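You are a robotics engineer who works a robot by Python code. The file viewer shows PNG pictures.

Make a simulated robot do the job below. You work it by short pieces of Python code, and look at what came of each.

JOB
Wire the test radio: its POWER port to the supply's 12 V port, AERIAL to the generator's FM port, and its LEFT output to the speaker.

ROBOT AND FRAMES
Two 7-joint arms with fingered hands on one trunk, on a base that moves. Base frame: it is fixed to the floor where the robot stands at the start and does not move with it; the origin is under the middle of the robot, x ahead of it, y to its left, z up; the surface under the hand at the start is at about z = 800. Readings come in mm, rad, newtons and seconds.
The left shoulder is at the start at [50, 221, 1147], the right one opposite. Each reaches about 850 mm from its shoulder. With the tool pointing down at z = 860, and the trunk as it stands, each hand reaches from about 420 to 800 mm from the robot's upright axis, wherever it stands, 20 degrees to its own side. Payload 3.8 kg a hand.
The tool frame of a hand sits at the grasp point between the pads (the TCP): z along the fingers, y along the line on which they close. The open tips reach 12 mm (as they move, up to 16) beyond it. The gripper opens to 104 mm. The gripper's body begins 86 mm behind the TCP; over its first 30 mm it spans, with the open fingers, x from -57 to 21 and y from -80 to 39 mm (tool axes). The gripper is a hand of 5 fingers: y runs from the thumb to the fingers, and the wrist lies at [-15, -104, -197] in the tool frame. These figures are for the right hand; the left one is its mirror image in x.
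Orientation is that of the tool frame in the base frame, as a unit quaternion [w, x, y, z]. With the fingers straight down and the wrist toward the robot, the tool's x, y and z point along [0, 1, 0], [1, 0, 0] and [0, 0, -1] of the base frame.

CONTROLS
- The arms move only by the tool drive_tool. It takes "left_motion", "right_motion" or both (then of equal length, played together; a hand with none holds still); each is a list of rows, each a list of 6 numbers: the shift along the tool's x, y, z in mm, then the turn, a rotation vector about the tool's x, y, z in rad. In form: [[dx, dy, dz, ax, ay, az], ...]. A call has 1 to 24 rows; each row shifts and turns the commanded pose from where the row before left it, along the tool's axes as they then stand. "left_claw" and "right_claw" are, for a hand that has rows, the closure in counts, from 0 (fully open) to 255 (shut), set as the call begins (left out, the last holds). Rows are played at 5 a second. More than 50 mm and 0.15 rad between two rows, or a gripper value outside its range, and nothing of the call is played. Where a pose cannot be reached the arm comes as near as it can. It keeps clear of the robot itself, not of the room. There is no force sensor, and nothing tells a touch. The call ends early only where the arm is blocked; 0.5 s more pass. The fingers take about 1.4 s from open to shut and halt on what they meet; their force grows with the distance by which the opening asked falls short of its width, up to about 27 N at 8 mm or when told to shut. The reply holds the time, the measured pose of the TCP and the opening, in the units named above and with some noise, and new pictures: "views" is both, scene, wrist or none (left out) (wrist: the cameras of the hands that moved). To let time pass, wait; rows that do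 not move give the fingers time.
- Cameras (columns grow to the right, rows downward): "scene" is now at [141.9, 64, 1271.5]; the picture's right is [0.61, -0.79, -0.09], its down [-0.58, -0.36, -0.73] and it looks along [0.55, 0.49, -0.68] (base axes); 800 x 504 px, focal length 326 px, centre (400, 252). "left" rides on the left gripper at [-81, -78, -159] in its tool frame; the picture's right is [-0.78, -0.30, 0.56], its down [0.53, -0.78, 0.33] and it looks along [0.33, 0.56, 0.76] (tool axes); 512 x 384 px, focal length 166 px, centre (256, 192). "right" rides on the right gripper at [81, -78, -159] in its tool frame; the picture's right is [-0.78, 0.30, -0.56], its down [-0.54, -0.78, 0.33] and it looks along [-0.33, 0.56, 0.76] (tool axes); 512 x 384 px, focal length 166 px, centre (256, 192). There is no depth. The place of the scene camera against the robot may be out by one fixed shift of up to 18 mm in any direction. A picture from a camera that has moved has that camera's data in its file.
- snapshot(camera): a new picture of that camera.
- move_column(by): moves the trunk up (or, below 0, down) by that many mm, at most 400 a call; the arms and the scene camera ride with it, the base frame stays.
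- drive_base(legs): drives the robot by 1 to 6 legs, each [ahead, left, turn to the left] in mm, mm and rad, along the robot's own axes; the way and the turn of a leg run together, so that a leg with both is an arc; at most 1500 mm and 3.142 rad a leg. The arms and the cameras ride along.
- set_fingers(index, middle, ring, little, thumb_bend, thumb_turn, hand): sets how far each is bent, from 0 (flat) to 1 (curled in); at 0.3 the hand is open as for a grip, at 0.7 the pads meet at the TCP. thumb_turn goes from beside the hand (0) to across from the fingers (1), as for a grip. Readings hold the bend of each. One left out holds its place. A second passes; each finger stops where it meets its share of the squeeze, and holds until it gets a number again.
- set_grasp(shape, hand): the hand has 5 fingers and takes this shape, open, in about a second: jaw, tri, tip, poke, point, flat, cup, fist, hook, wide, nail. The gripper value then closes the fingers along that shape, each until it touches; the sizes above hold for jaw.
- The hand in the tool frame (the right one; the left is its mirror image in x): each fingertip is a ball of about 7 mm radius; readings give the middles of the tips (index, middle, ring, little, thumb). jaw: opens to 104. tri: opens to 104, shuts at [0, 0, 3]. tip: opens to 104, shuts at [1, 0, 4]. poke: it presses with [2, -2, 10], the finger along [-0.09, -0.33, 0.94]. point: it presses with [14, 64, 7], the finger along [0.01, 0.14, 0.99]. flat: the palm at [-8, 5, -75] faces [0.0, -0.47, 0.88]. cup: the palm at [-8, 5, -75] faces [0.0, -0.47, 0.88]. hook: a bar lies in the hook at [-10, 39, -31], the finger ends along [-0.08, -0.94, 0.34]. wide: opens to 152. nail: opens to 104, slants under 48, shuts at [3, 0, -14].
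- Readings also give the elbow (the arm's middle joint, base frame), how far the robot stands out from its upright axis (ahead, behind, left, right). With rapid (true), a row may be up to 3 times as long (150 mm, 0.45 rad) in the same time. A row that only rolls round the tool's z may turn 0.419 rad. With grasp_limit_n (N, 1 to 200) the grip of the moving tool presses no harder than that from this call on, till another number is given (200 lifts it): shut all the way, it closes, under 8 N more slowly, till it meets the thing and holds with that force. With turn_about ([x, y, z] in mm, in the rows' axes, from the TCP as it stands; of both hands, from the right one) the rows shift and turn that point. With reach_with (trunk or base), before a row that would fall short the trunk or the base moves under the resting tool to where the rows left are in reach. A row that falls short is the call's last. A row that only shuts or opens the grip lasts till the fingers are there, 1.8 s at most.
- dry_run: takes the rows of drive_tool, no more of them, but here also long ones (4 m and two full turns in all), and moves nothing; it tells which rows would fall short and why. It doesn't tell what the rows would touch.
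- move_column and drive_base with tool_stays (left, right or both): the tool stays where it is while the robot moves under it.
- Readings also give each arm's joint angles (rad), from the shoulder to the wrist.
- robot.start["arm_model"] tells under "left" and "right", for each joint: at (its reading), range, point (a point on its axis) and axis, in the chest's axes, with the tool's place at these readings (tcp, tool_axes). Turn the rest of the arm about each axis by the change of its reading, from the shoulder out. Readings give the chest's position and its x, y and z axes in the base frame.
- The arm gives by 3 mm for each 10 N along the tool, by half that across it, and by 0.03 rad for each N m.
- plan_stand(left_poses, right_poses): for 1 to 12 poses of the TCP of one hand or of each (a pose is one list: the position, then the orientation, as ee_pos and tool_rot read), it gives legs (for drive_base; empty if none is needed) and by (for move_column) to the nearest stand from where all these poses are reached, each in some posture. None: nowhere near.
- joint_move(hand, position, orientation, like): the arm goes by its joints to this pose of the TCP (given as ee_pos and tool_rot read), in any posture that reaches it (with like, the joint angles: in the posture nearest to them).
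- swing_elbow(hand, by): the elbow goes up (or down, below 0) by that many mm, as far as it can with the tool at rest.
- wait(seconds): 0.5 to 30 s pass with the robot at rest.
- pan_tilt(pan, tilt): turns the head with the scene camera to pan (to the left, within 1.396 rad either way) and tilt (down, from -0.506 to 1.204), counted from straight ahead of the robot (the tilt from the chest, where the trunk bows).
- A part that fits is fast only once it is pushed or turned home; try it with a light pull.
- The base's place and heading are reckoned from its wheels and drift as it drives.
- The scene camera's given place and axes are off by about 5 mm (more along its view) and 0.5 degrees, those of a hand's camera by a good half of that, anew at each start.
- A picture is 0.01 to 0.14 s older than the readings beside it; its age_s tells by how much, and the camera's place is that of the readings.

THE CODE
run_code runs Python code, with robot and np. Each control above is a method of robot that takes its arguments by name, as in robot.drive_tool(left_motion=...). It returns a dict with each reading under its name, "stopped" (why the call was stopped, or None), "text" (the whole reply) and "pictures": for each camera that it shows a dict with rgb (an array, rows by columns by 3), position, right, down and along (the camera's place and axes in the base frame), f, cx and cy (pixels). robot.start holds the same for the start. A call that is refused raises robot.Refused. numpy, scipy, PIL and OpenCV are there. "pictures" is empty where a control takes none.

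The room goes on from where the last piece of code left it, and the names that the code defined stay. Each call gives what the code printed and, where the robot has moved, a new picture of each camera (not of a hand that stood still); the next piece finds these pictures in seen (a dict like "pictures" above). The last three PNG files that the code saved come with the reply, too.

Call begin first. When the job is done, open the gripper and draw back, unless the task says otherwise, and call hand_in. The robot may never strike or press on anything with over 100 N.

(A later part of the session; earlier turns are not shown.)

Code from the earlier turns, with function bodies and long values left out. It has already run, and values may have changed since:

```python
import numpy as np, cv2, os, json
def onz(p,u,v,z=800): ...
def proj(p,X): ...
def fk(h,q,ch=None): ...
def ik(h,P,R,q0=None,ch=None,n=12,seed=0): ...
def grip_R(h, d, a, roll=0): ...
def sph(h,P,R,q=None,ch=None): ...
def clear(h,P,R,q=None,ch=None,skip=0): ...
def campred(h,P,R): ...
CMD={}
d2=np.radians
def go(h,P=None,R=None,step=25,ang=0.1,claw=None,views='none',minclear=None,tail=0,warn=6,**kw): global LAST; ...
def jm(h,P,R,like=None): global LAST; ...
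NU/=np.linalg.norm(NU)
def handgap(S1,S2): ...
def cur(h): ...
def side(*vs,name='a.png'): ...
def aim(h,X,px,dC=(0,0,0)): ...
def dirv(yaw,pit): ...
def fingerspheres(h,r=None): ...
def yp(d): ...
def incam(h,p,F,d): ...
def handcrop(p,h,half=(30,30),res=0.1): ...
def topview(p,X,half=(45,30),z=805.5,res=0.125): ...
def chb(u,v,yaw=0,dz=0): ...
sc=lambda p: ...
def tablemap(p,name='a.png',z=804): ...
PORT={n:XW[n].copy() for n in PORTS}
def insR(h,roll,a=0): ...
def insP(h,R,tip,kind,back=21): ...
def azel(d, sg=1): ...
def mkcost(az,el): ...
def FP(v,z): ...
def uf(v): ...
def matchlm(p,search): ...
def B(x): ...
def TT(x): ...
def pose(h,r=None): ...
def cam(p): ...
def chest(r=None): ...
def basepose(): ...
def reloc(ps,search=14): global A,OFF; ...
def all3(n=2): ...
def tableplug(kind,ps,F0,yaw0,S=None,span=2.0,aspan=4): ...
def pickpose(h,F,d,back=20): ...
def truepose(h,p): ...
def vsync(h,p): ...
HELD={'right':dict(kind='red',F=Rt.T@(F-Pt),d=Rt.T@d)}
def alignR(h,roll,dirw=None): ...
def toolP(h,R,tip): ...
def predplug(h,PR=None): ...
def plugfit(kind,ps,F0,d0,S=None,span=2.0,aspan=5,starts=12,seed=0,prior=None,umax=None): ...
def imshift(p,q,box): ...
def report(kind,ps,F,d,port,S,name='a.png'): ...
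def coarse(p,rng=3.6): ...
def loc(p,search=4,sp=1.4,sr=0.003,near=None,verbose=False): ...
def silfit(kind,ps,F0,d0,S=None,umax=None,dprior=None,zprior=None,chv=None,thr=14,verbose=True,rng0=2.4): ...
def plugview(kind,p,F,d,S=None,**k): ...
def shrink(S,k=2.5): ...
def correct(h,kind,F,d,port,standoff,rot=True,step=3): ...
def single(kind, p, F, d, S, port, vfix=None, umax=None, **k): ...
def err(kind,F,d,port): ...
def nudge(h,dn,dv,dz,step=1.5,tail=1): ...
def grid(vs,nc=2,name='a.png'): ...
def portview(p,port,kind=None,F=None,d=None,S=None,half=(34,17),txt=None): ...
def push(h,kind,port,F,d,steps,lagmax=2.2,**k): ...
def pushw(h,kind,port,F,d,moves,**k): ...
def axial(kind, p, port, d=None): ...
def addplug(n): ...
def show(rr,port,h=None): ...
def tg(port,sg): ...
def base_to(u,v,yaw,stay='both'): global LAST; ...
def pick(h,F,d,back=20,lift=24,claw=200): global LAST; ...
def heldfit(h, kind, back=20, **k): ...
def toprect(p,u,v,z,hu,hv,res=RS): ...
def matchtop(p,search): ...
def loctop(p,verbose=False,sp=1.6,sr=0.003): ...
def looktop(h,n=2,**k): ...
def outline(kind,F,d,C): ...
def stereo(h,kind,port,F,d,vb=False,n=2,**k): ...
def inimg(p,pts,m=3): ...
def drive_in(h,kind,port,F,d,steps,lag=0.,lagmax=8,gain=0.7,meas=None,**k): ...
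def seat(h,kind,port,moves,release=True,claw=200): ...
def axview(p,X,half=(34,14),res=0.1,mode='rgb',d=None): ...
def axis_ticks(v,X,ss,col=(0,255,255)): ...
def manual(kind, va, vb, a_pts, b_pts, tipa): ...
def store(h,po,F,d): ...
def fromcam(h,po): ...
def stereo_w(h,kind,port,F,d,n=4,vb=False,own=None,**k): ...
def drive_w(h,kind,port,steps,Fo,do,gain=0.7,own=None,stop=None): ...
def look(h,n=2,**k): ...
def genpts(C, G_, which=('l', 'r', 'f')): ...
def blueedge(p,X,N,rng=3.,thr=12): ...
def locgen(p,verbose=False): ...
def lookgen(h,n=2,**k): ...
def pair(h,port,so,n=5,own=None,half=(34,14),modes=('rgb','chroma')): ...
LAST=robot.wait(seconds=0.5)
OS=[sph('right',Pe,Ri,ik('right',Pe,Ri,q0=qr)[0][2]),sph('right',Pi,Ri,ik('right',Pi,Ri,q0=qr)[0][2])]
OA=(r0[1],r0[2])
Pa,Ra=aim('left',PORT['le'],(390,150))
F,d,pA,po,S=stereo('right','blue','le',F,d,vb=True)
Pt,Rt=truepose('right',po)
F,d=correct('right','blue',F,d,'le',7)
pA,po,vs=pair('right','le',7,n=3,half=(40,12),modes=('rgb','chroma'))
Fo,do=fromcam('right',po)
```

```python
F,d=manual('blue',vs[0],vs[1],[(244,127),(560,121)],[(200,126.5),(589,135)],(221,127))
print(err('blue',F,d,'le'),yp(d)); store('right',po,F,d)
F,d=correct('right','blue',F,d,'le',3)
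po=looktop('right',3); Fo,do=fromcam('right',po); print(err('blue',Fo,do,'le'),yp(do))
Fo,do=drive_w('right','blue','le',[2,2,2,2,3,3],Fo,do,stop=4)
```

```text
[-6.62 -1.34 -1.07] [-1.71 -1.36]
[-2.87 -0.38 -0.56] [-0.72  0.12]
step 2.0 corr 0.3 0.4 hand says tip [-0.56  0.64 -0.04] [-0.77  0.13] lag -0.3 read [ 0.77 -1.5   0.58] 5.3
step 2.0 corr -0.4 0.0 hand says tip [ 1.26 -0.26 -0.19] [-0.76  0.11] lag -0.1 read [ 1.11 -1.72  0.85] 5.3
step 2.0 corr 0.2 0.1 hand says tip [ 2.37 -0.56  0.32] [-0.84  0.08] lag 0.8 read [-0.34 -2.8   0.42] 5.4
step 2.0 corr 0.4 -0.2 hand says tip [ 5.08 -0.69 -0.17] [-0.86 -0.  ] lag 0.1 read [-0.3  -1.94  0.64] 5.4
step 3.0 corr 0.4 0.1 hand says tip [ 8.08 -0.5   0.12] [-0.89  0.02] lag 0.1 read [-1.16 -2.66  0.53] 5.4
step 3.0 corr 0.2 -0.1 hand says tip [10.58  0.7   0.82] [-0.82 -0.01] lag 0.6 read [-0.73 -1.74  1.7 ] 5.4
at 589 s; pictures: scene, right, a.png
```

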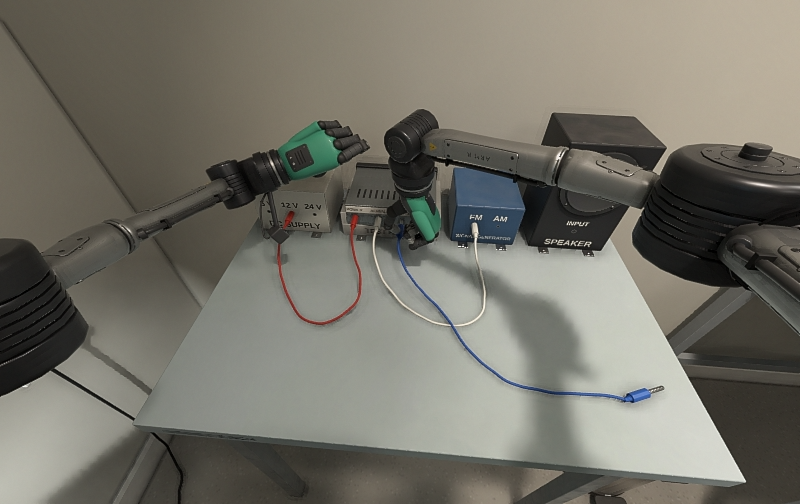

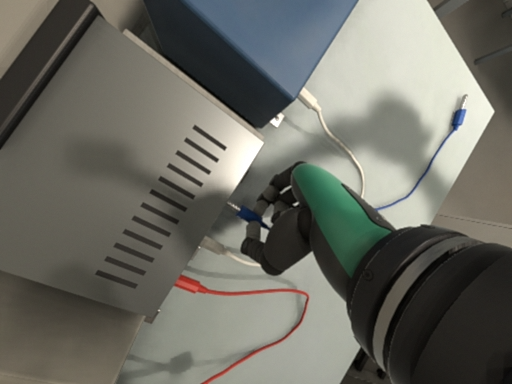

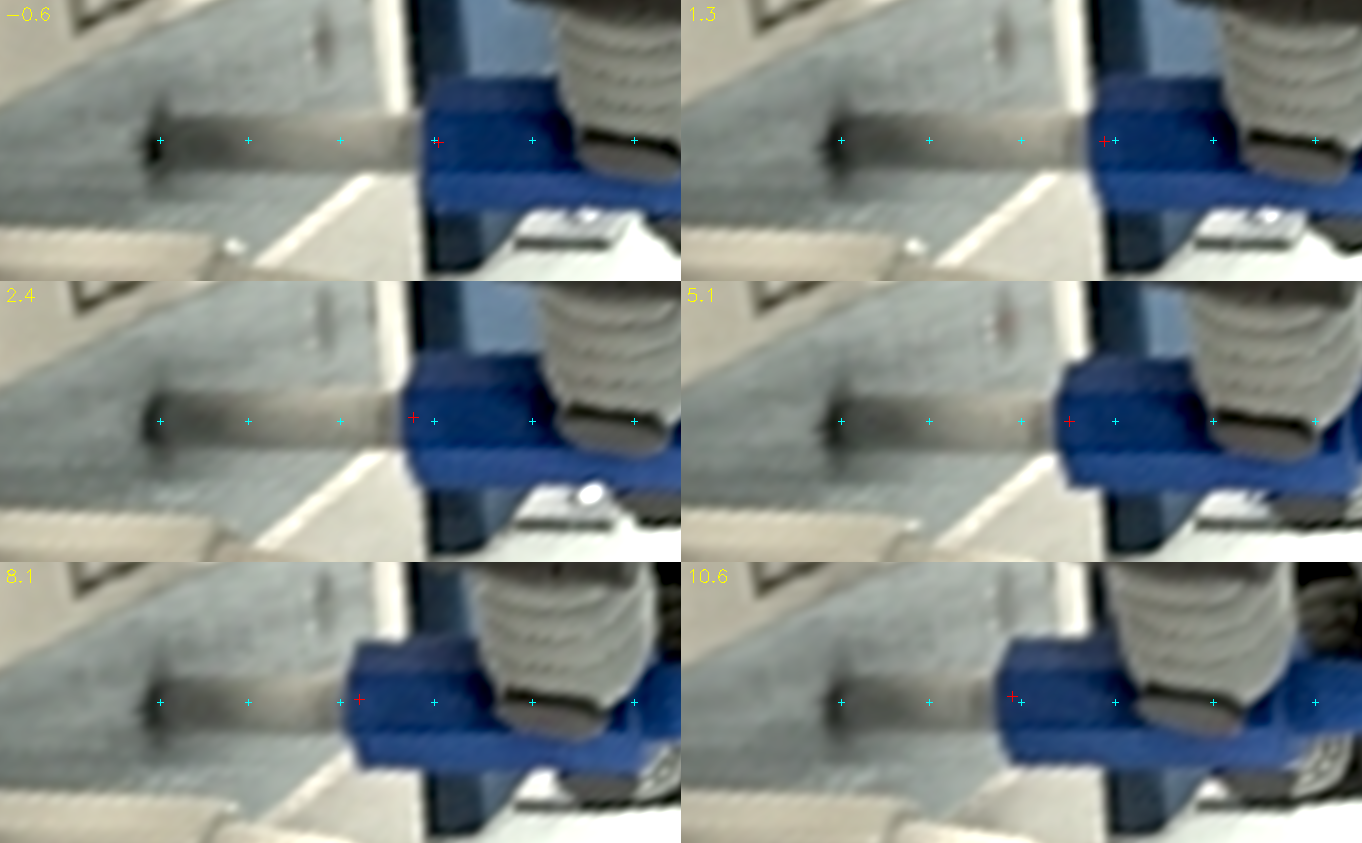

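```python
Fo,do=drive_w('right','blue','le',[4,4,3,3,2,2,2,2],Fo,do,stop=6)
```

```text
step 4.0 corr -0.6 -0.6 hand says tip [14.82  0.14 -0.15] [-0.72  0.21] lag -0.2 read [-0.29 -1.61  1.48] 5.4
step 4.0 corr -0.1 0.2 hand says tip [18.26  0.13  0.09] [-0.73  0.21] lag 0.3 read [-1.11 -2.   -0.05] 5.4
step 3.0 corr -0.1 0.1 hand says tip [19.88  0.06 -0.12] [-0.72  0.13] lag 1.7 read [-1.16 -1.51 -0.72] 5.4
step 3.0 corr -0.1 0.2 hand says tip [21.24  0.54  0.13] [-0.7   0.04] lag 3.3 read [-3.85 -1.01  0.42] 5.4
step 2.0 corr -0.4 -0.1 hand says tip [24.42 -0.43  0.14] [-0.74  0.09] lag 2.2 read [-2.62 -0.61  0.29] 5.1
step 2.0 corr 0.3 -0.0 hand says tip [26.38  0.04  0.36] [-0.81  0.03] lag 2.2 read [-3.32 -1.16  1.33] 5.1
step 2.0 corr -0.1 -0.2 hand says tip [28.63 -0.37  0.01] [-0.74  0.14] lag 2.0 read [-1.24 -2.02  1.67] 5.1
step 2.0 corr 0.2 0.1 hand says tip [30.72 -0.16  0.14] [-0.71  0.05] lag 1.9 read [-1.76 -2.62  0.79] 5.1
at 596 s; pictures: scene, right, a.png
```

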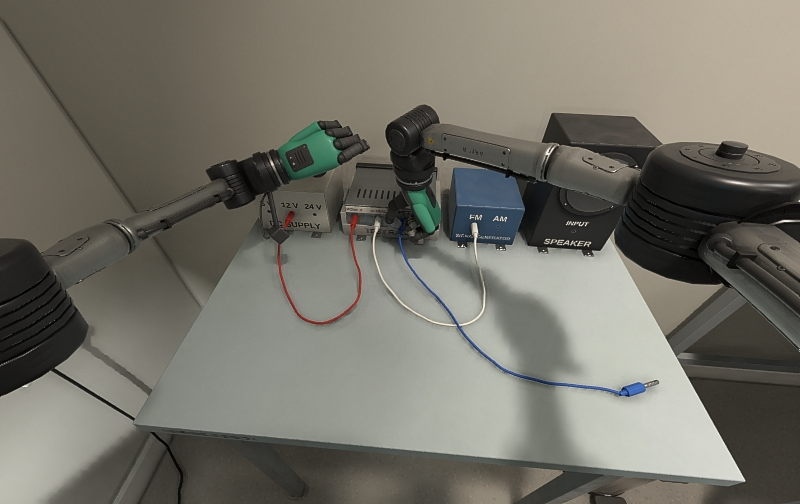

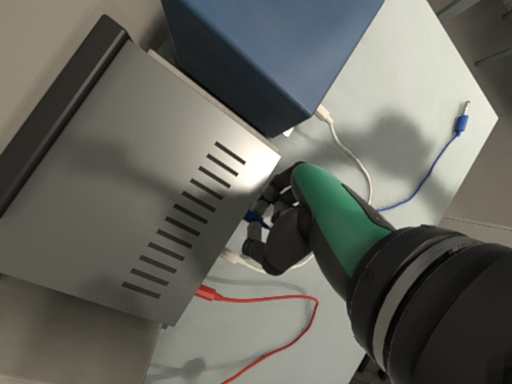

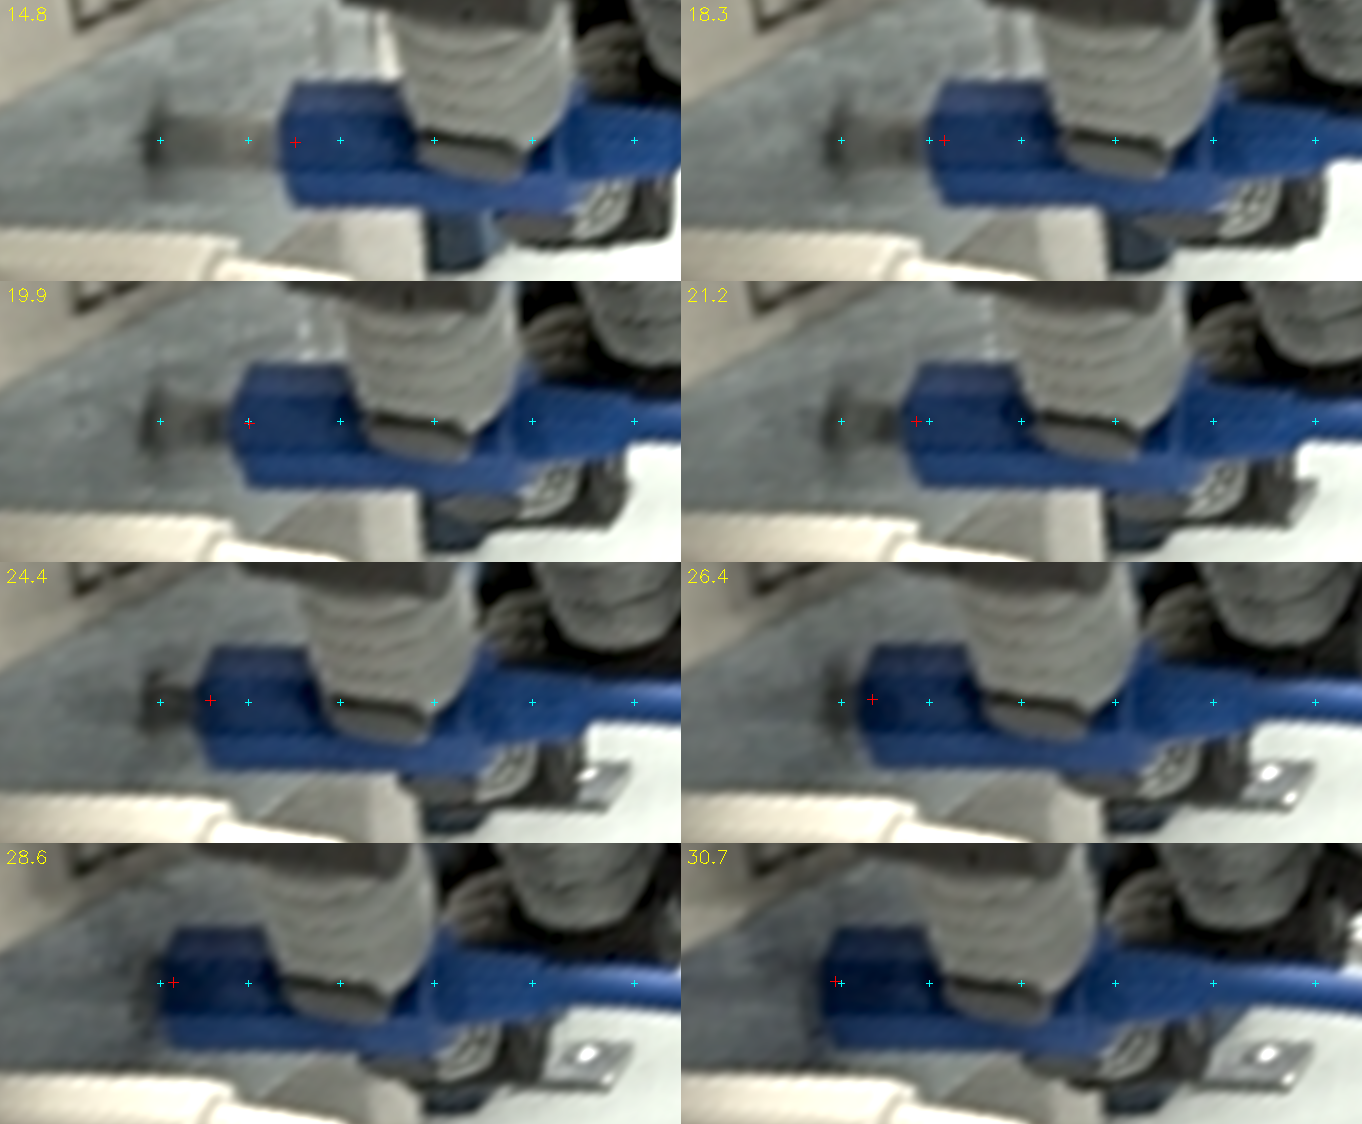

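```python
seat('right','blue','le',[2,1.5,-6,-2,7,-4],release=False)
```

```text
2 [-3.17 -3.21  1.59] 5.2
1.5 [-4.5  -3.06  1.39] 5.2
-6 [ 0.88 -3.49  1.49] 5.2
-2 [ 1.35 -3.    1.19] 5.2
7 [-3.79 -1.37  2.09] 5.4
-4 [-0.23 -1.65  1.79] 5.7
at 602 s; pictures: scene, a.png
```

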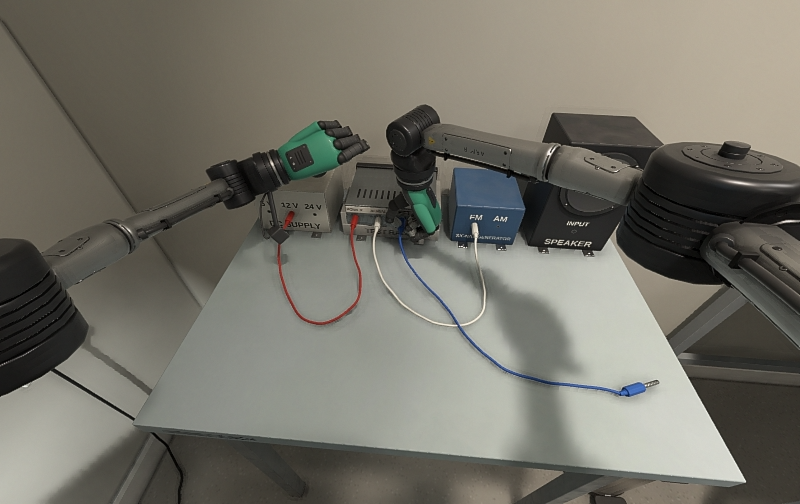

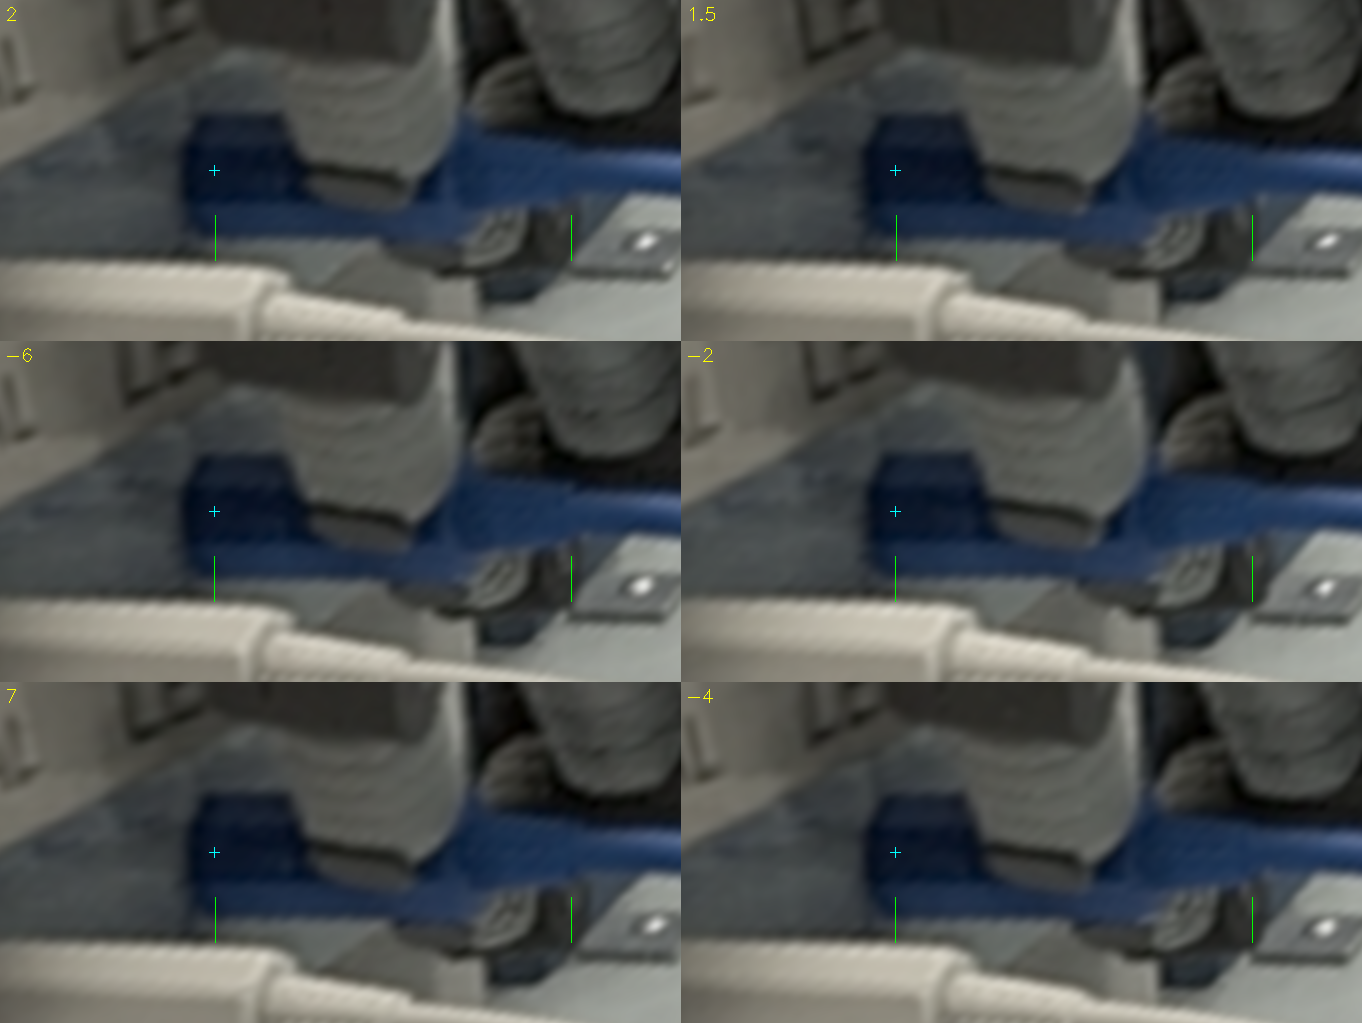

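```python
go('right',claw=195,tail=3); print(LAST['right_opening'])
P,R=CMD['right']
go('right',P-35*R[:,2]-5*NU,step=6)
go('right',CMD['right'][0]+[-60,-30,60],step=15)
addplug('le')
p=look('left',3,near=PORT['le'],verbose=True)
v=axview(p,PORT['le']-15*NU,half=(45,25)); axis_ticks(v,PORT['le'],[0,-28,-38]); side(v)
tablemap(look('scene',2),'b.png')
```

```text
25.1
loc n=3 d [1.36 0.57 0.74] [-0.03 -0.03  0.07] res px 0.04
at 607 s; pictures: scene, right, a.png, b.png
```

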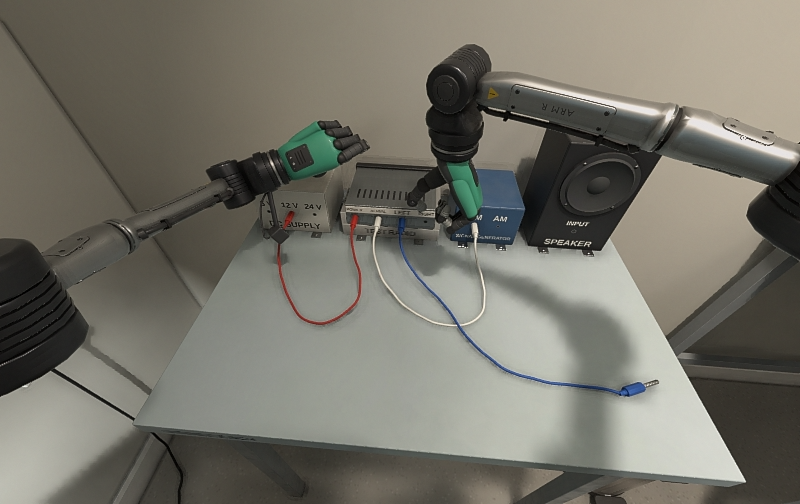

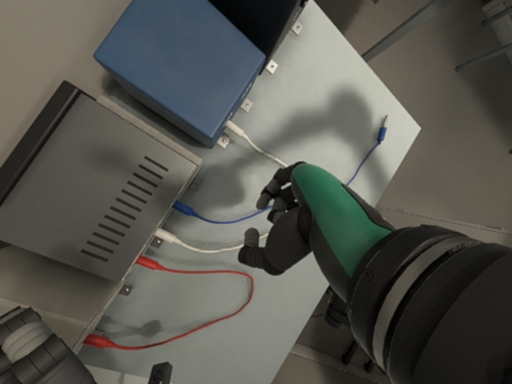

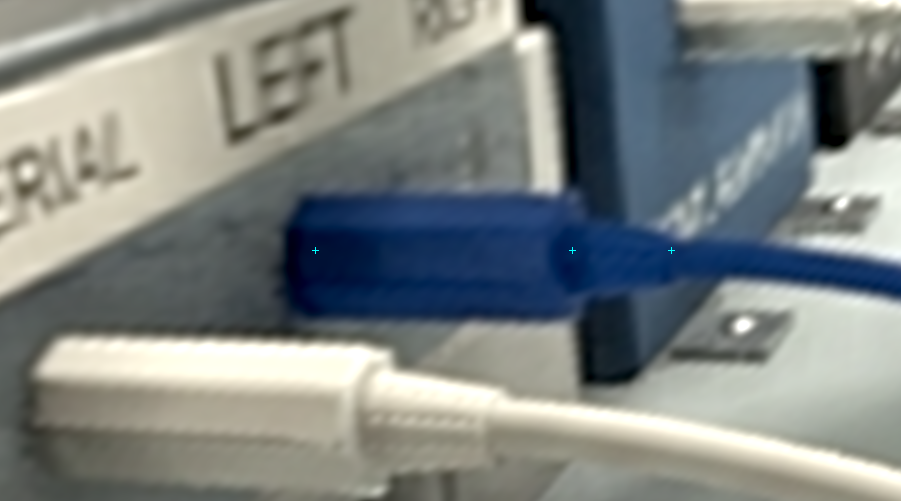

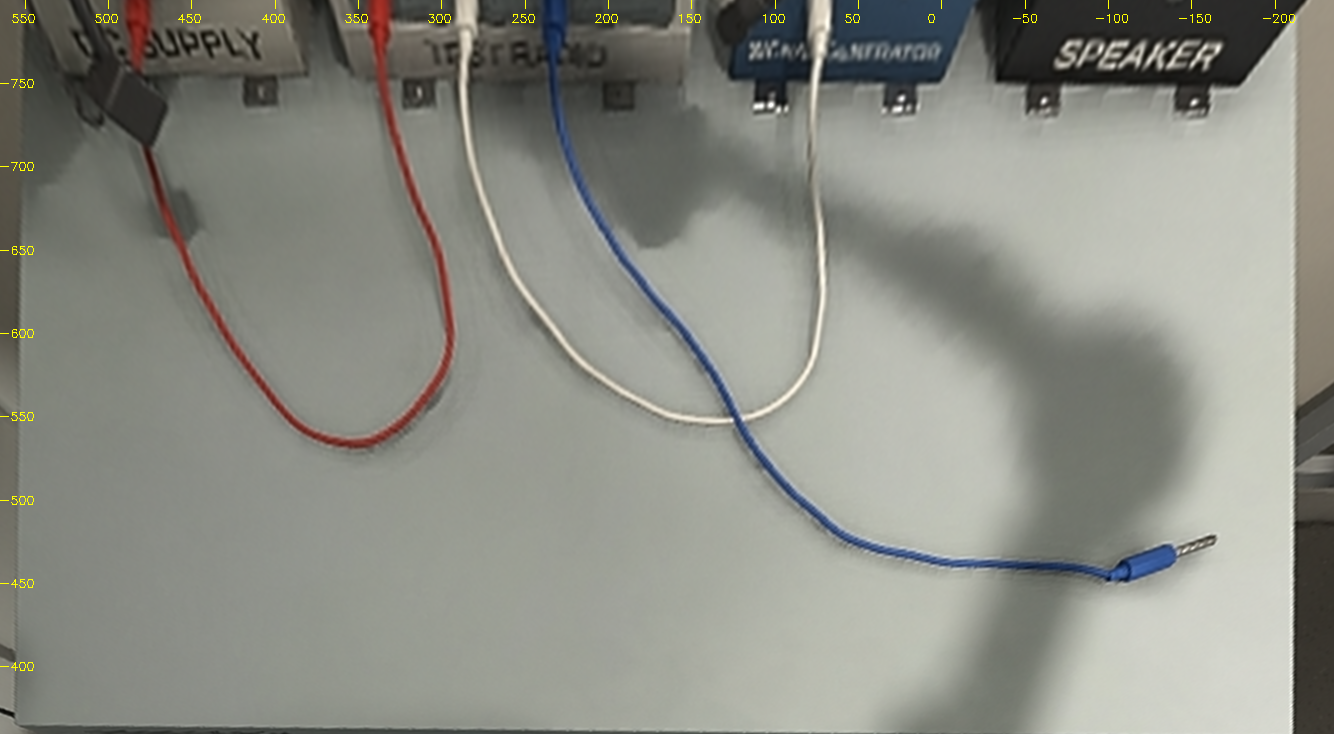

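```python
go('right',[560,60,1020],step=25)
go('left',OA[0]+[-130,110,90],OA[1],step=20,minclear=15)
HELD['left']=dict(kind='blue',F=np.array([-27.5,-1.3,-11.3]),d=np.array([-1,-0.02,0.04]))
for roll in (-35,-25,60,65,70,75,80):
    Ri=alignR('left',roll); Pi=toolP('left',Ri,PORT['sp']+30*NU); C_,r_=sph('left',Pi,Ri)
    print(roll,clear('left',Pi,Ri),clear('left',Pi,Ri,skip=21),'zmin',(C_[:,2]-r_).min().round(1))
Ri=alignR('left',75); Pi=toolP('left',Ri,PORT['sp']+30*NU)
for st in [(105,-200,-8),(105,-130,-8),(105,-100,-15),(105,-60,-15),(60,-130,-8)]:
    for o in ik('left',Pi,Ri,ch=chb(st[0],st[1],d2(st[2])))[:3]: print(st,round(o[0],1),round(o[1],2),o[2],o[3].round())
Pg,Rg=pickpose('left',np.array([467,-139,807.]),dirv(d2(-70),0),22.5)
for st in [(0,-130,-8),(0,-130,-20),(-20,-100,-20),(20,-130,-25)]:
    for o in ik('left',Pg,Rg,ch=chb(st[0],st[1],d2(st[2])))[:3]: print('pick',st,round(o[0],1),round(o[1],2),o[2],o[3].round())
print(LAST['left_joint angles'])
LAST=robot.pan_tilt(pan=-1.3,tilt=0.95)
```

```text
-35 (3.4, 'spk', 5) (32.5, 'spk', 21) zmin 821.3
-25 (3.2, 'spk', 5) (19.7, 'spk', 21) zmin 828.5
60 (-9.7, 'spk', 23) (-9.7, 'spk', 23) zmin 815.8
65 (2.5, 'spk', 5) (3.0, 'spk', 23) zmin 812.6
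70 (2.5, 'spk', 5) (10.8, 'spk', 21) zmin 808.7
75 (2.6, 'spk', 5) (17.8, 'spk', 21) zmin 805.1
80 (0.8, 'table', 4) (14.9, 'gen', 21) zmin 801.8
(105, -200, -8) 0.1 0.97 [ 1.41  0.86 -1.53  1.26 -1.05  1.03 -1.25] [ 416.  184. 1084.]
(105, -200, -8) 0.0 0.84 [ 1.18  0.83 -1.16  1.26  1.85 -1.16  1.95] [ 405.  180. 1046.]
(105, -200, -8) 0.1 0.76 [ 1.05  0.78 -0.94  1.26 -1.43  1.25 -1.17] [ 399.  172. 1022.]
(105, -130, -8) 0.0 1.02 [ 1.39  0.73 -1.51  1.25 -1.15  0.99 -1.11] [ 435.  222. 1075.]
(105, -130, -8) 0.0 0.85 [ 1.14  0.68 -1.08  1.25  1.69 -1.16  2.09] [ 420.  213. 1026.]
(105, -130, -8) 0.1 0.77 [ 1.05  0.63 -0.92  1.25 -1.56  1.24 -1.05] [ 414.  205. 1007.]
(105, -100, -15) 0.0 1.0 [ 1.2   0.86 -1.25  1.39 -1.33  1.01 -0.97] [ 448.  248. 1052.]
(105, -100, -15) 0.0 0.82 [ 0.95  0.76 -0.84  1.39 -1.58  1.19 -0.95] [ 432.  233. 1004.]
(105, -100, -15) 0.1 0.61 [ 1.65  0.86 -1.91  1.39  2.25 -0.78  2.02] [ 468.  241. 1124.]
(105, -60, -15) 0.0 1.05 [ 1.29  0.78 -1.36  1.36 -1.32  0.96 -0.91] [ 463.  264. 1058.]
(105, -60, -15) 0.0 0.84 [ 1.    0.68 -0.9   1.36 -1.62  1.16 -0.89] [ 444.  249. 1003.]
(105, -60, -15) 0.1 0.8 [ 1.4   0.79 -1.54  1.36  1.94 -0.88  2.2 ] [ 469.  264. 1079.]
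(60, -130, -8) 0.1 0.9 [ 1.38  0.56 -1.42  0.93 -1.14  1.1  -1.24] [ 408.  177. 1066.]
(60, -130, -8) 0.1 0.81 [ 1.41  0.57 -1.49  0.93  2.06 -1.08  1.89] [ 409.  177. 1072.]
(60, -130, -8) 0.1 0.32 [ 0.96  0.02  0.12  0.93  0.59 -1.68  1.74] [375.  58. 970.]
pick (0, -130, -8) 0.2 0.34 [ 1.44  0.59 -1.77  2.01 -2.52  1.63 -1.12] [ 347.  183. 1071.]
pick (0, -130, -8) 0.0 0.28 [ 0.25  0.05 -0.58  2.01 -0.46 -1.73  0.92] [138.  72. 859.]
pick (0, -130, -20) 0.1 0.34 [ 1.48  0.85 -1.84  2.18 -2.51  1.65 -0.98] [ 387.  177. 1090.]
pick (0, -130, -20) 0.0 0.29 [ 1.3   0.87 -1.66  2.18  0.55 -1.71  2.07] [ 375.  186. 1059.]
pick (0, -130, -20) 0.0 0.29 [ 0.07  0.05 -0.36  2.18 -0.54 -1.72  0.88] [132.  61. 853.]
pick (-20, -100, -20) 0.1 0.45 [ 1.66  0.7  -2.    2.05 -2.38  1.56 -0.92] [ 387.  165. 1122.]
pick (-20, -100, -20) 0.0 0.32 [ 1.38  0.76 -1.7   2.05  0.61 -1.69  2.07] [ 370.  184. 1067.]
pick (-20, -100, -20) 0.0 0.27 [ 0.19  0.04 -0.41  2.05 -0.52 -1.74  0.93] [143.  75. 856.]
pick (20, -130, -25) 0.0 0.22 [ 1.19  0.98 -1.59  2.29  0.5  -1.78  2.12] [ 403.  184. 1052.]
pick (20, -130, -25) 0.0 0.22 [-0.06  0.04 -0.3   2.29 -0.59 -1.72  0.89] [134.  64. 855.]
pick (20, -130, -25) 0.1 0.22 [ 1.28  0.97 -1.69  2.29 -2.6   1.76 -0.98] [ 410.  180. 1065.]
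[1.386, 0.995, -1.401, 1.534, 0.34, 0.723, 0.19]
at 614 s; pictures: scene, right, left
```

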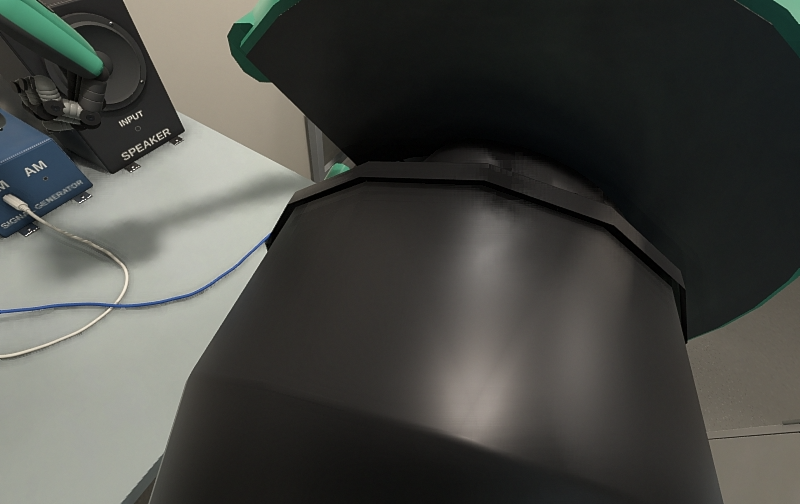

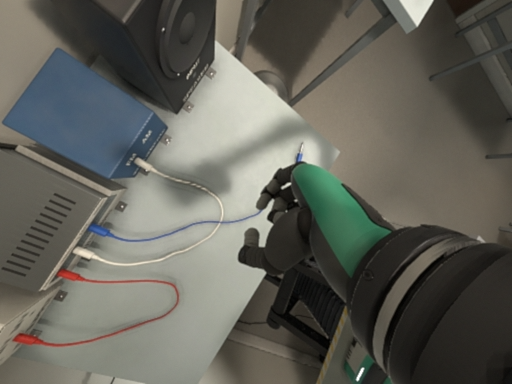

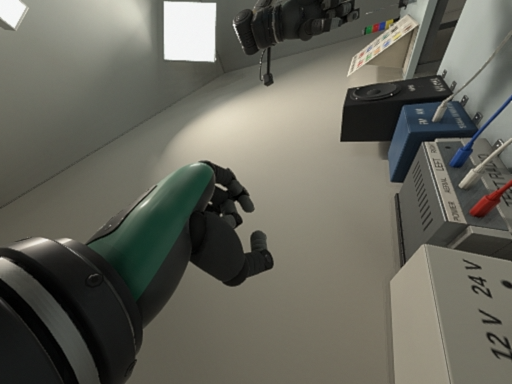

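```python
LAST=robot.pan_tilt(pan=0.15,tilt=0.65)
base_to(-40,207,12,stay=None)
base_to(-35,-100,-15,stay=None)
Ph=np.array([500,-60,1020.])
q0=np.array(LAST['left_joint angles']); O=cur('right')
o=ik('left',Ph,Rg,q0=np.array([1.66,0.7,-2.,2.05,-2.38,1.56,-0.92]))[0]; print(o); cs=[]
for t in np.linspace(0,1,11):
    q=q0+(o[2]-q0)*t; p_,R_,_=fk('left',q); cs.append((p_.round(),clear('left',p_,R_,q)[0],round(handgap(sph('left',p_,R_,q),O))))
print(cs)
if min(c[1] for c in cs)>50 and min(c[2] for c in cs)>60:
    jm('left',Ph,Rg,like=o[2])
    go('left',[485,-125,895],Rg,step=25,claw=190)
    LAST=robot.wait(seconds=0.5)
    reloc(all3())
    p=look('left',3,verbose=True); ps_=look('scene',2,verbose=True)
    grid([topview(q,(465,-135),half=(55,28),z=806.8) for q in (p,ps_)],nc=1)
```

```text
None []
base [-41.38 206.13] 12.518509617338827 L [ 545.97  454.33 1071.2 ] [  83.15  698.54 1092.5 ] R [ 426.16   63.55 1022.  ] [ 231.71 -232.48 1161.6 ]
None []
base [-29.17 -99.86] -14.124027856244457 L [ 598.27 -147.84 1070.1 ] [ 296.42  276.16 1094.  ] R [ 313.77 -441.42 1021.8 ] [   9.18 -617.57 1165.2 ]
(np.float64(0.005168135351430148), np.float64(0.383079203398063), array([ 2.14,  0.81, -1.83,  2.02, -1.92,  1.62, -1.38]), array([ 314.56,  236.86, 1231.8 ]))
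[(array([ 598., -148., 1071.]), 124.4, 331), (array([ 553., -177., 1078.]), 148.8, 282), (array([ 508., -197., 1075.]), 161.0, 247), (array([ 469., -206., 1062.]), 163.9, 230), (array([ 437., -205., 1042.]), 152.2, 232), (array([ 418., -193., 1019.]), 157.7, 236), (array([ 413., -173.,  998.]), 159.8, 239), (array([ 422., -147.,  983.]), 156.8, 256), (array([ 442., -117.,  980.]), 164.8, 282), (array([470., -87., 991.]), 188.3, 262), (array([ 500.,  -60., 1020.]), 191.9, 238)]
jm None [-0.8   0.99 -0.3 ] [2.131, 0.819, -1.81, 2.014, -1.918, 1.639, -1.388]
reloc [13, 0, 17] [-3.66 -8.75] -1.0785290144406001 med res 0.22483850366471358
loc n=12 d [0.99 1.9  0.08] [ 0.01 -0.06  0.1 ] res px 0.15
loc n=17 d [ 0.64 -0.35  0.08] [-0.18 -0.1   0.14] res px 0.19
at 629 s; pictures: scene, right, left, a.png
```

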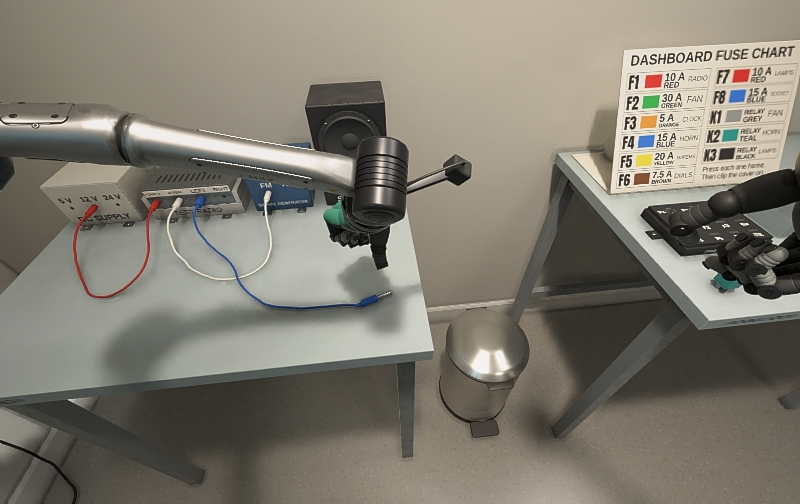

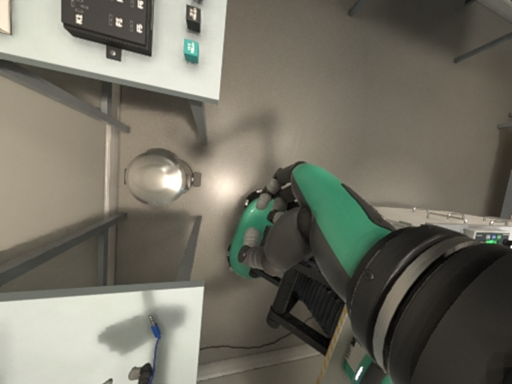

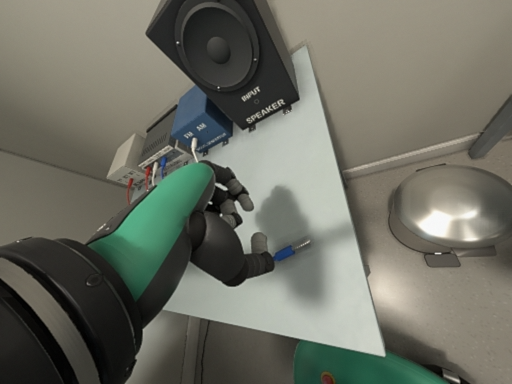

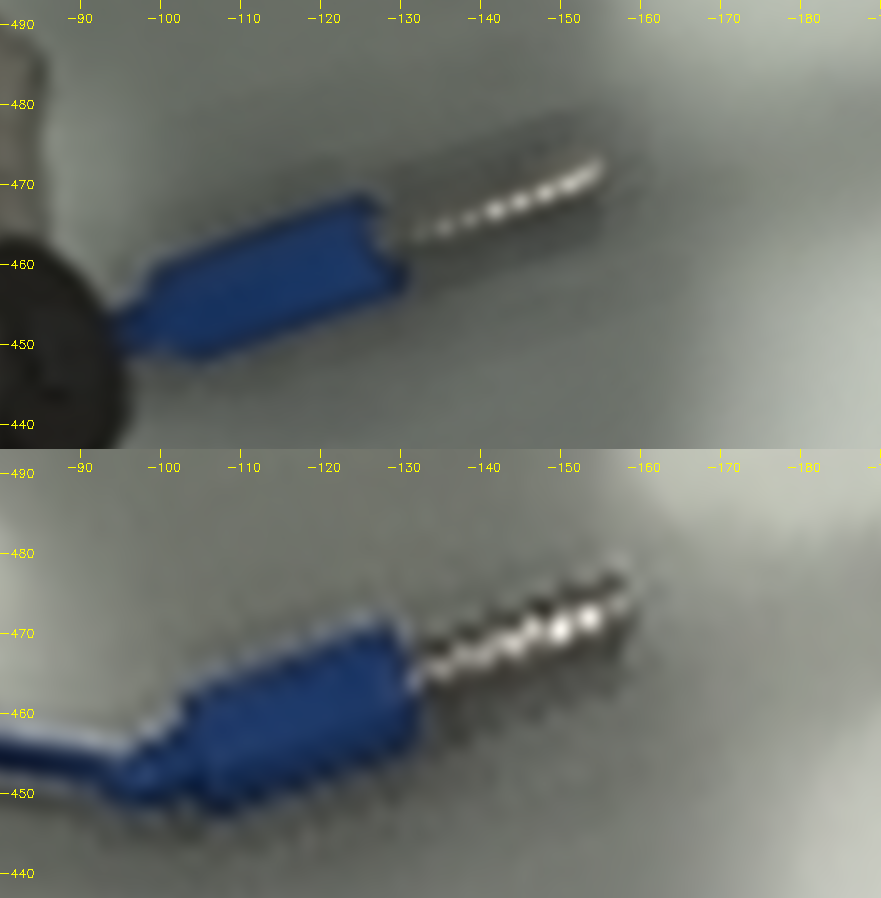

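```python
print('table2 corners',onz(ps_,700,322,800),onz(ps_,556,152,800),'chart',onz(ps_,612,193,800),'relay',onz(ps_,726,283,815))
vsync('left',p)
F=np.array([462.8,-129.2,806.8]); d=dirv(d2(-71),0)
Pg,Rg=pickpose('left',F,d,22)
go('left',Pg+[-6,8,38],Rg,step=15,claw=190)
p=look('left',3,verbose=True); vsync('left',p)
Pt,Rt=truepose('left',p); S=shrink(fingerspheres('left')); S=(S[0]-pose('left')[0]+Pt,S[1])
F1,d1=silfit('blue',[p],F,d,S,zprior=806.8); print(F1,yp(d1))
tv=topview(p,(460,-125),half=(50,25),z=806.8)
for s in (0,-28,30): cv2.circle(tv['rgb'],tv['pix'](F1+s*d1),2,(0,255,0),-1)
side(tv,plugview('blue',p,F1,d1,S))
```

```text
table2 corners [ 348.6  -648.78  800.  ] [ 911.13 -671.68  800.  ] chart [ 702.79 -712.97  800.  ] relay [ 406.63 -734.96  815.  ]
vsync left [-0.77  1.3   0.42] [-0.03  0.11  0.35] read-true [-0.11 -2.11 -0.72]
loc n=13 d [0.81 0.59 0.08] [-0.01 -0.04  0.07] res px 0.08
vsync left [ 0.3   0.46 -0.17] [-0.02 -0.11 -0.06] read-true [ 1.37 -0.72 -0.93]
sil n [50] med res 0.10 dr [-0.17 -0.2 ]
[ 463.45 -127.76  806.8 ] [-71.04   0.  ]
at 630 s; pictures: scene, left, a.png
```

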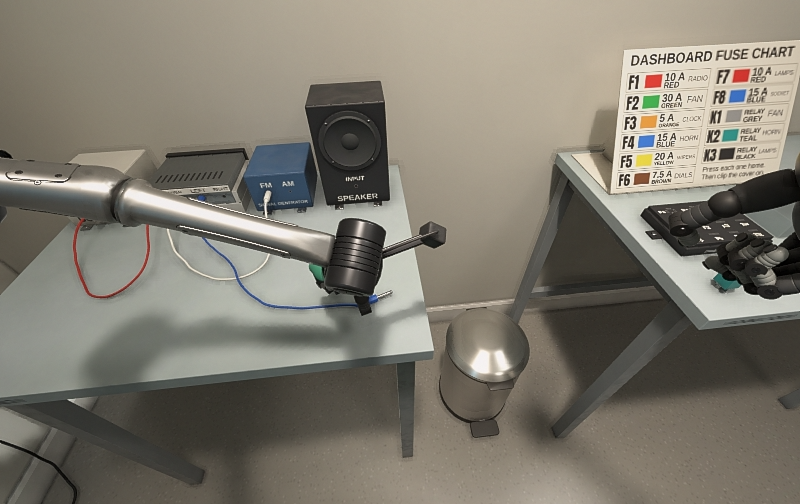

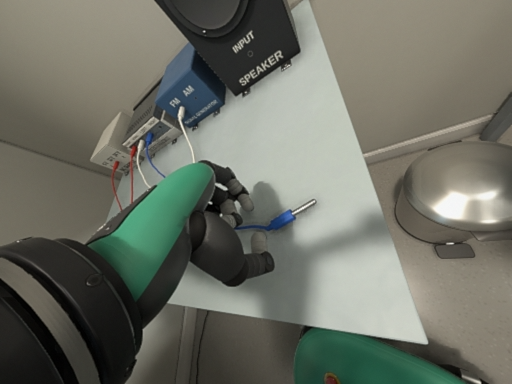

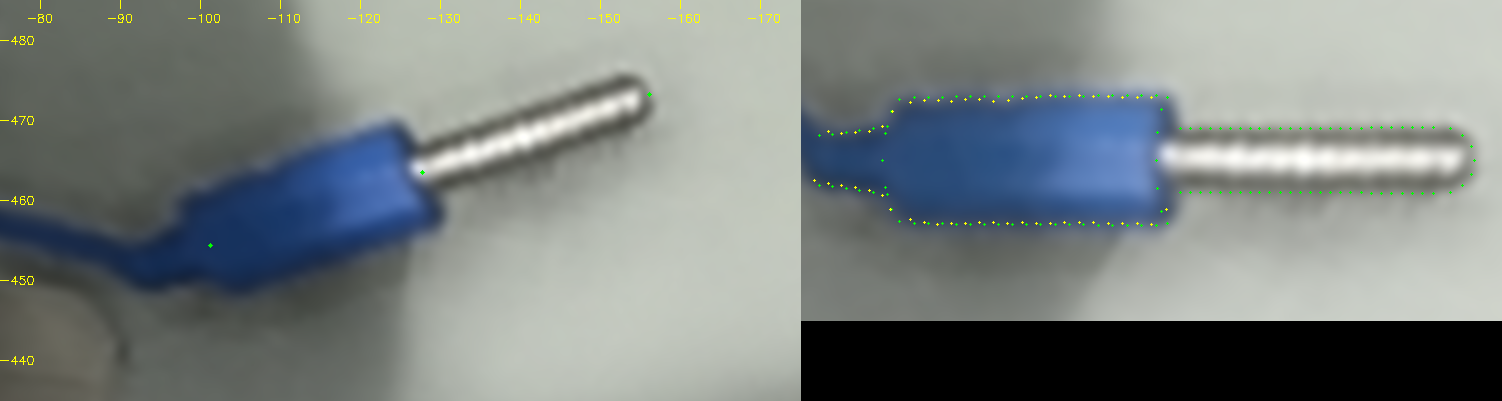

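```python
F,d=F1,d1
Pg,Rg=pick('left',F,d,back=22,claw=192)
HELD['left']=dict(kind='blue',F=np.array([-26,-1.3,-11.3]),d=np.array([-1,-0.02,0.04]))
p=look('left',3,verbose=True)
side(handcrop(p,'left',half=(45,35)),heldfit('left','blue',back=22))
```

```text
vis-cmd [ 1.59 -0.25 -0.02]
zs [np.float64(-1.2000000000000455), np.float64(0.1999999999999318), np.float64(1.099999999999909)]
down (array([-2.35,  0.24,  0.83]), array([-0.17, -0.15, -0.06])) [ 473.36  -98.64  807.84  435.82 -111.27  809.27]
shut (array([-2.35,  0.01,  0.73]), array([-0.17, -0.15, -0.06])) 9.5
lift (array([-1.47, -1.56,  1.23]), array([-0.17, -0.15, -0.06])) 8.8
6.8
6.8 [ -3.9   8.9 -13.6  -1.7 -13.  -14.2]
loc n=17 d [ 1.14  0.93 -0.69] [0.18 0.02 0.16] res px 0.14
sil n [31] med res 0.05 dr [0.04 0.14]
held {'kind': 'blue', 'F': array([-22.32,  -1.14, -11.3 ]), 'd': array([-1.  , -0.08,  0.03])}
at 638 s; pictures: scene, left, a.png
```

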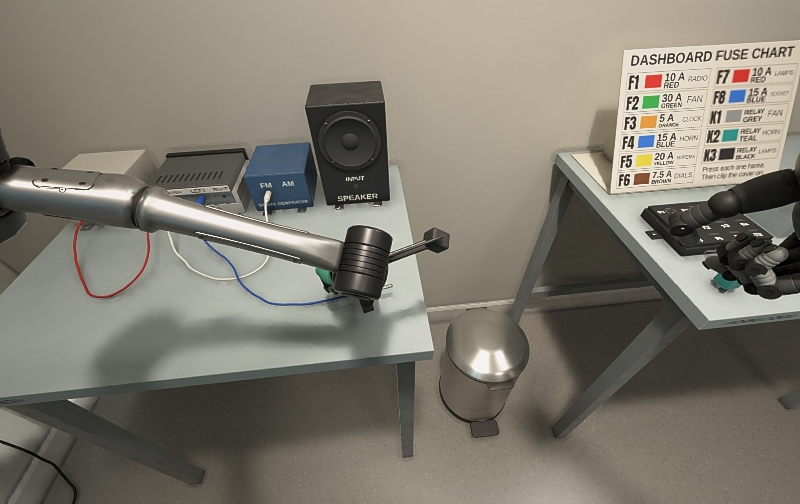

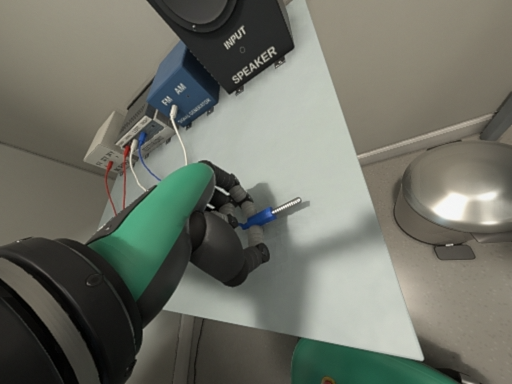

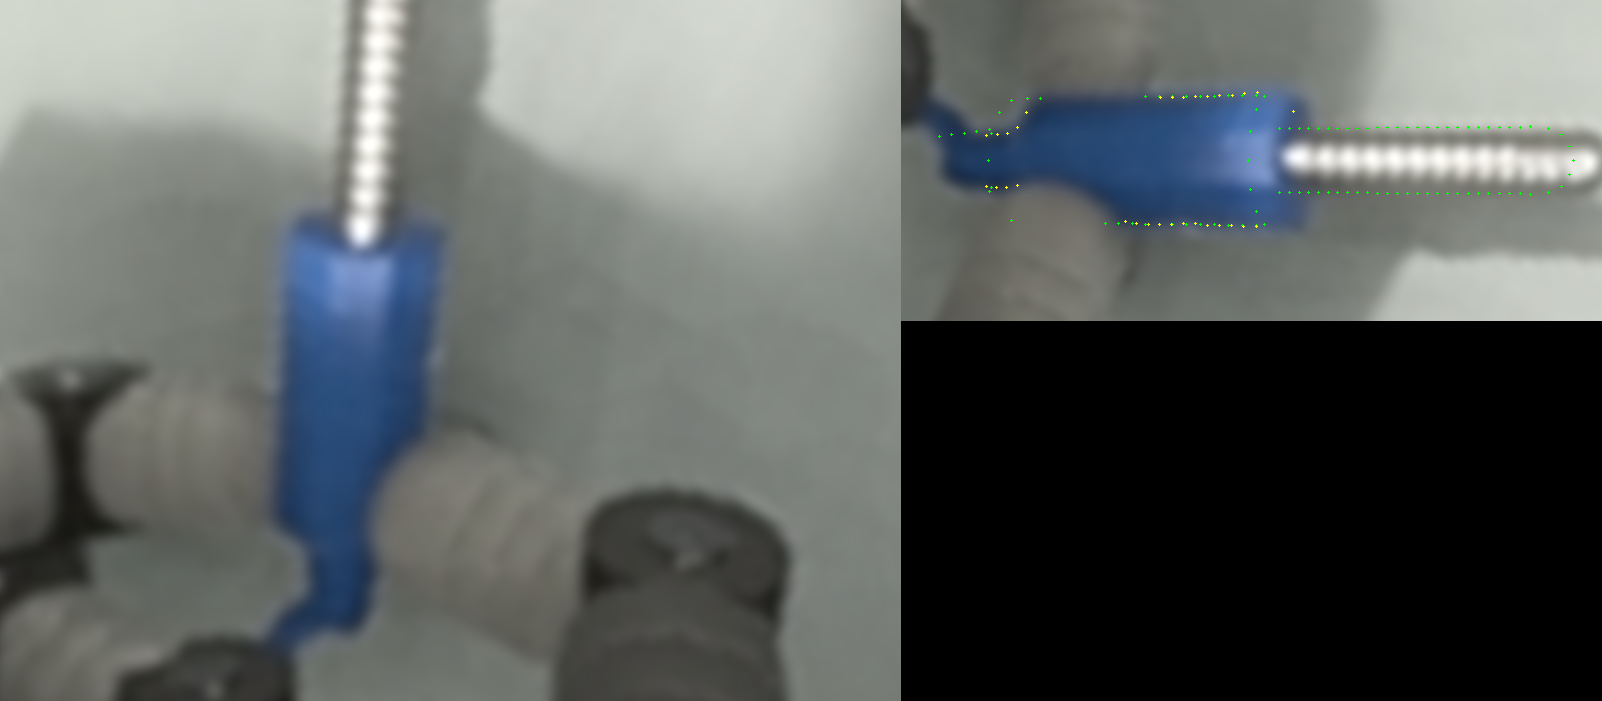

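```python
HELD['left']['F'][0]=-25.7
Ri=alignR('left',72); Pe=toolP('left',Ri,PORT['sp']+30*NU); print(clear('left',Pe,Ri),clear('left',Pe,Ri,skip=21))
C_,r_=sph('left',Pe,Ri); print(np.c_[C_,C_[:,0]+r_,C_[:,2]-r_].round())
go('left',[490,-100,870],step=15)
Rm=grip_R('left',dirv(d2(-35),0),0,d2(-25))
go('left',[545,-100,895],Rm,step=15,ang=0.08)
go('left',[595,-105,890],Ri,step=15,ang=0.08,minclear=15)
print(LAST['left_opening'],LAST['left_joint angles'])
go('right',[400,-400,1060],step=25)
base_to(105,-110,-10,stay='left')
reloc(all3())
p=look('left',2); side(handcrop(p,'left',half=(50,45)))
print(LAST['left_opening'],LAST['right_joint angles'],LAST['left_joint angles'])
```

```text
(-1.7, 'spk', 17) (8.9, 'spk', 21)
[[ 726. -105.  853.  735.  844.]
 [ 725. -100.  840.  734.  831.]
 [ 727. -108.  868.  736.  859.]
 [ 724.  -89.  824.  735.  813.]
 [ 727.  -64.  822.  740.  809.]
 [ 728.  -35.  828.  742.  814.]
 [ 710.  -85.  855.  720.  845.]
 [ 694.  -83.  859.  704.  849.]
 [ 679.  -79.  865.  689.  855.]
 [ 708.  -75.  829.  720.  817.]
 [ 690.  -71.  835.  702.  823.]
 [ 673.  -67.  843.  685.  831.]
 [ 707.  -66.  867.  719.  855.]
 [ 687.  -62.  875.  699.  863.]
 [ 727. -110.  882.  736.  873.]
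 [ 728. -112.  897.  740.  885.]
 [ 727.  -91.  903.  740.  890.]
 [ 727.  -71.  908.  747.  888.]
 [ 722.  -49.  913.  746.  889.]
 [ 700.  -30.  869.  742.  827.]
 [ 702.  -13.  916.  745.  873.]
 [ 710.   12.  966.  758.  918.]
 [ 711.   37. 1010.  771.  950.]
 [ 810.   20.  975.  842.  943.]
 [ 770.   20.  979.  795.  954.]]
6.9 [1.468, 0.869, -1.485, 1.34, -1.176, 1.077, -0.935]
None []
base [  95.7  -109.48] -9.931345155481482 L [ 594.14 -107.22  890.  ] [ 392.2   304.95 1111.1 ] R [ 565.39 -373.84 1059.8 ] [ 278.67 -574.61 1193.2 ]
reloc [3, 3, 8] [0.93 0.59] 0.33695961665461605 med res 0.33928409312420627
6.9 [1.887, 0.869, -1.424, 1.763, -1.484, 1.862, -0.419] [1.445, 1.068, -1.553, 1.901, -1.347, 0.93, -0.653]
at 652 s; pictures: scene, right, left, a.png
```

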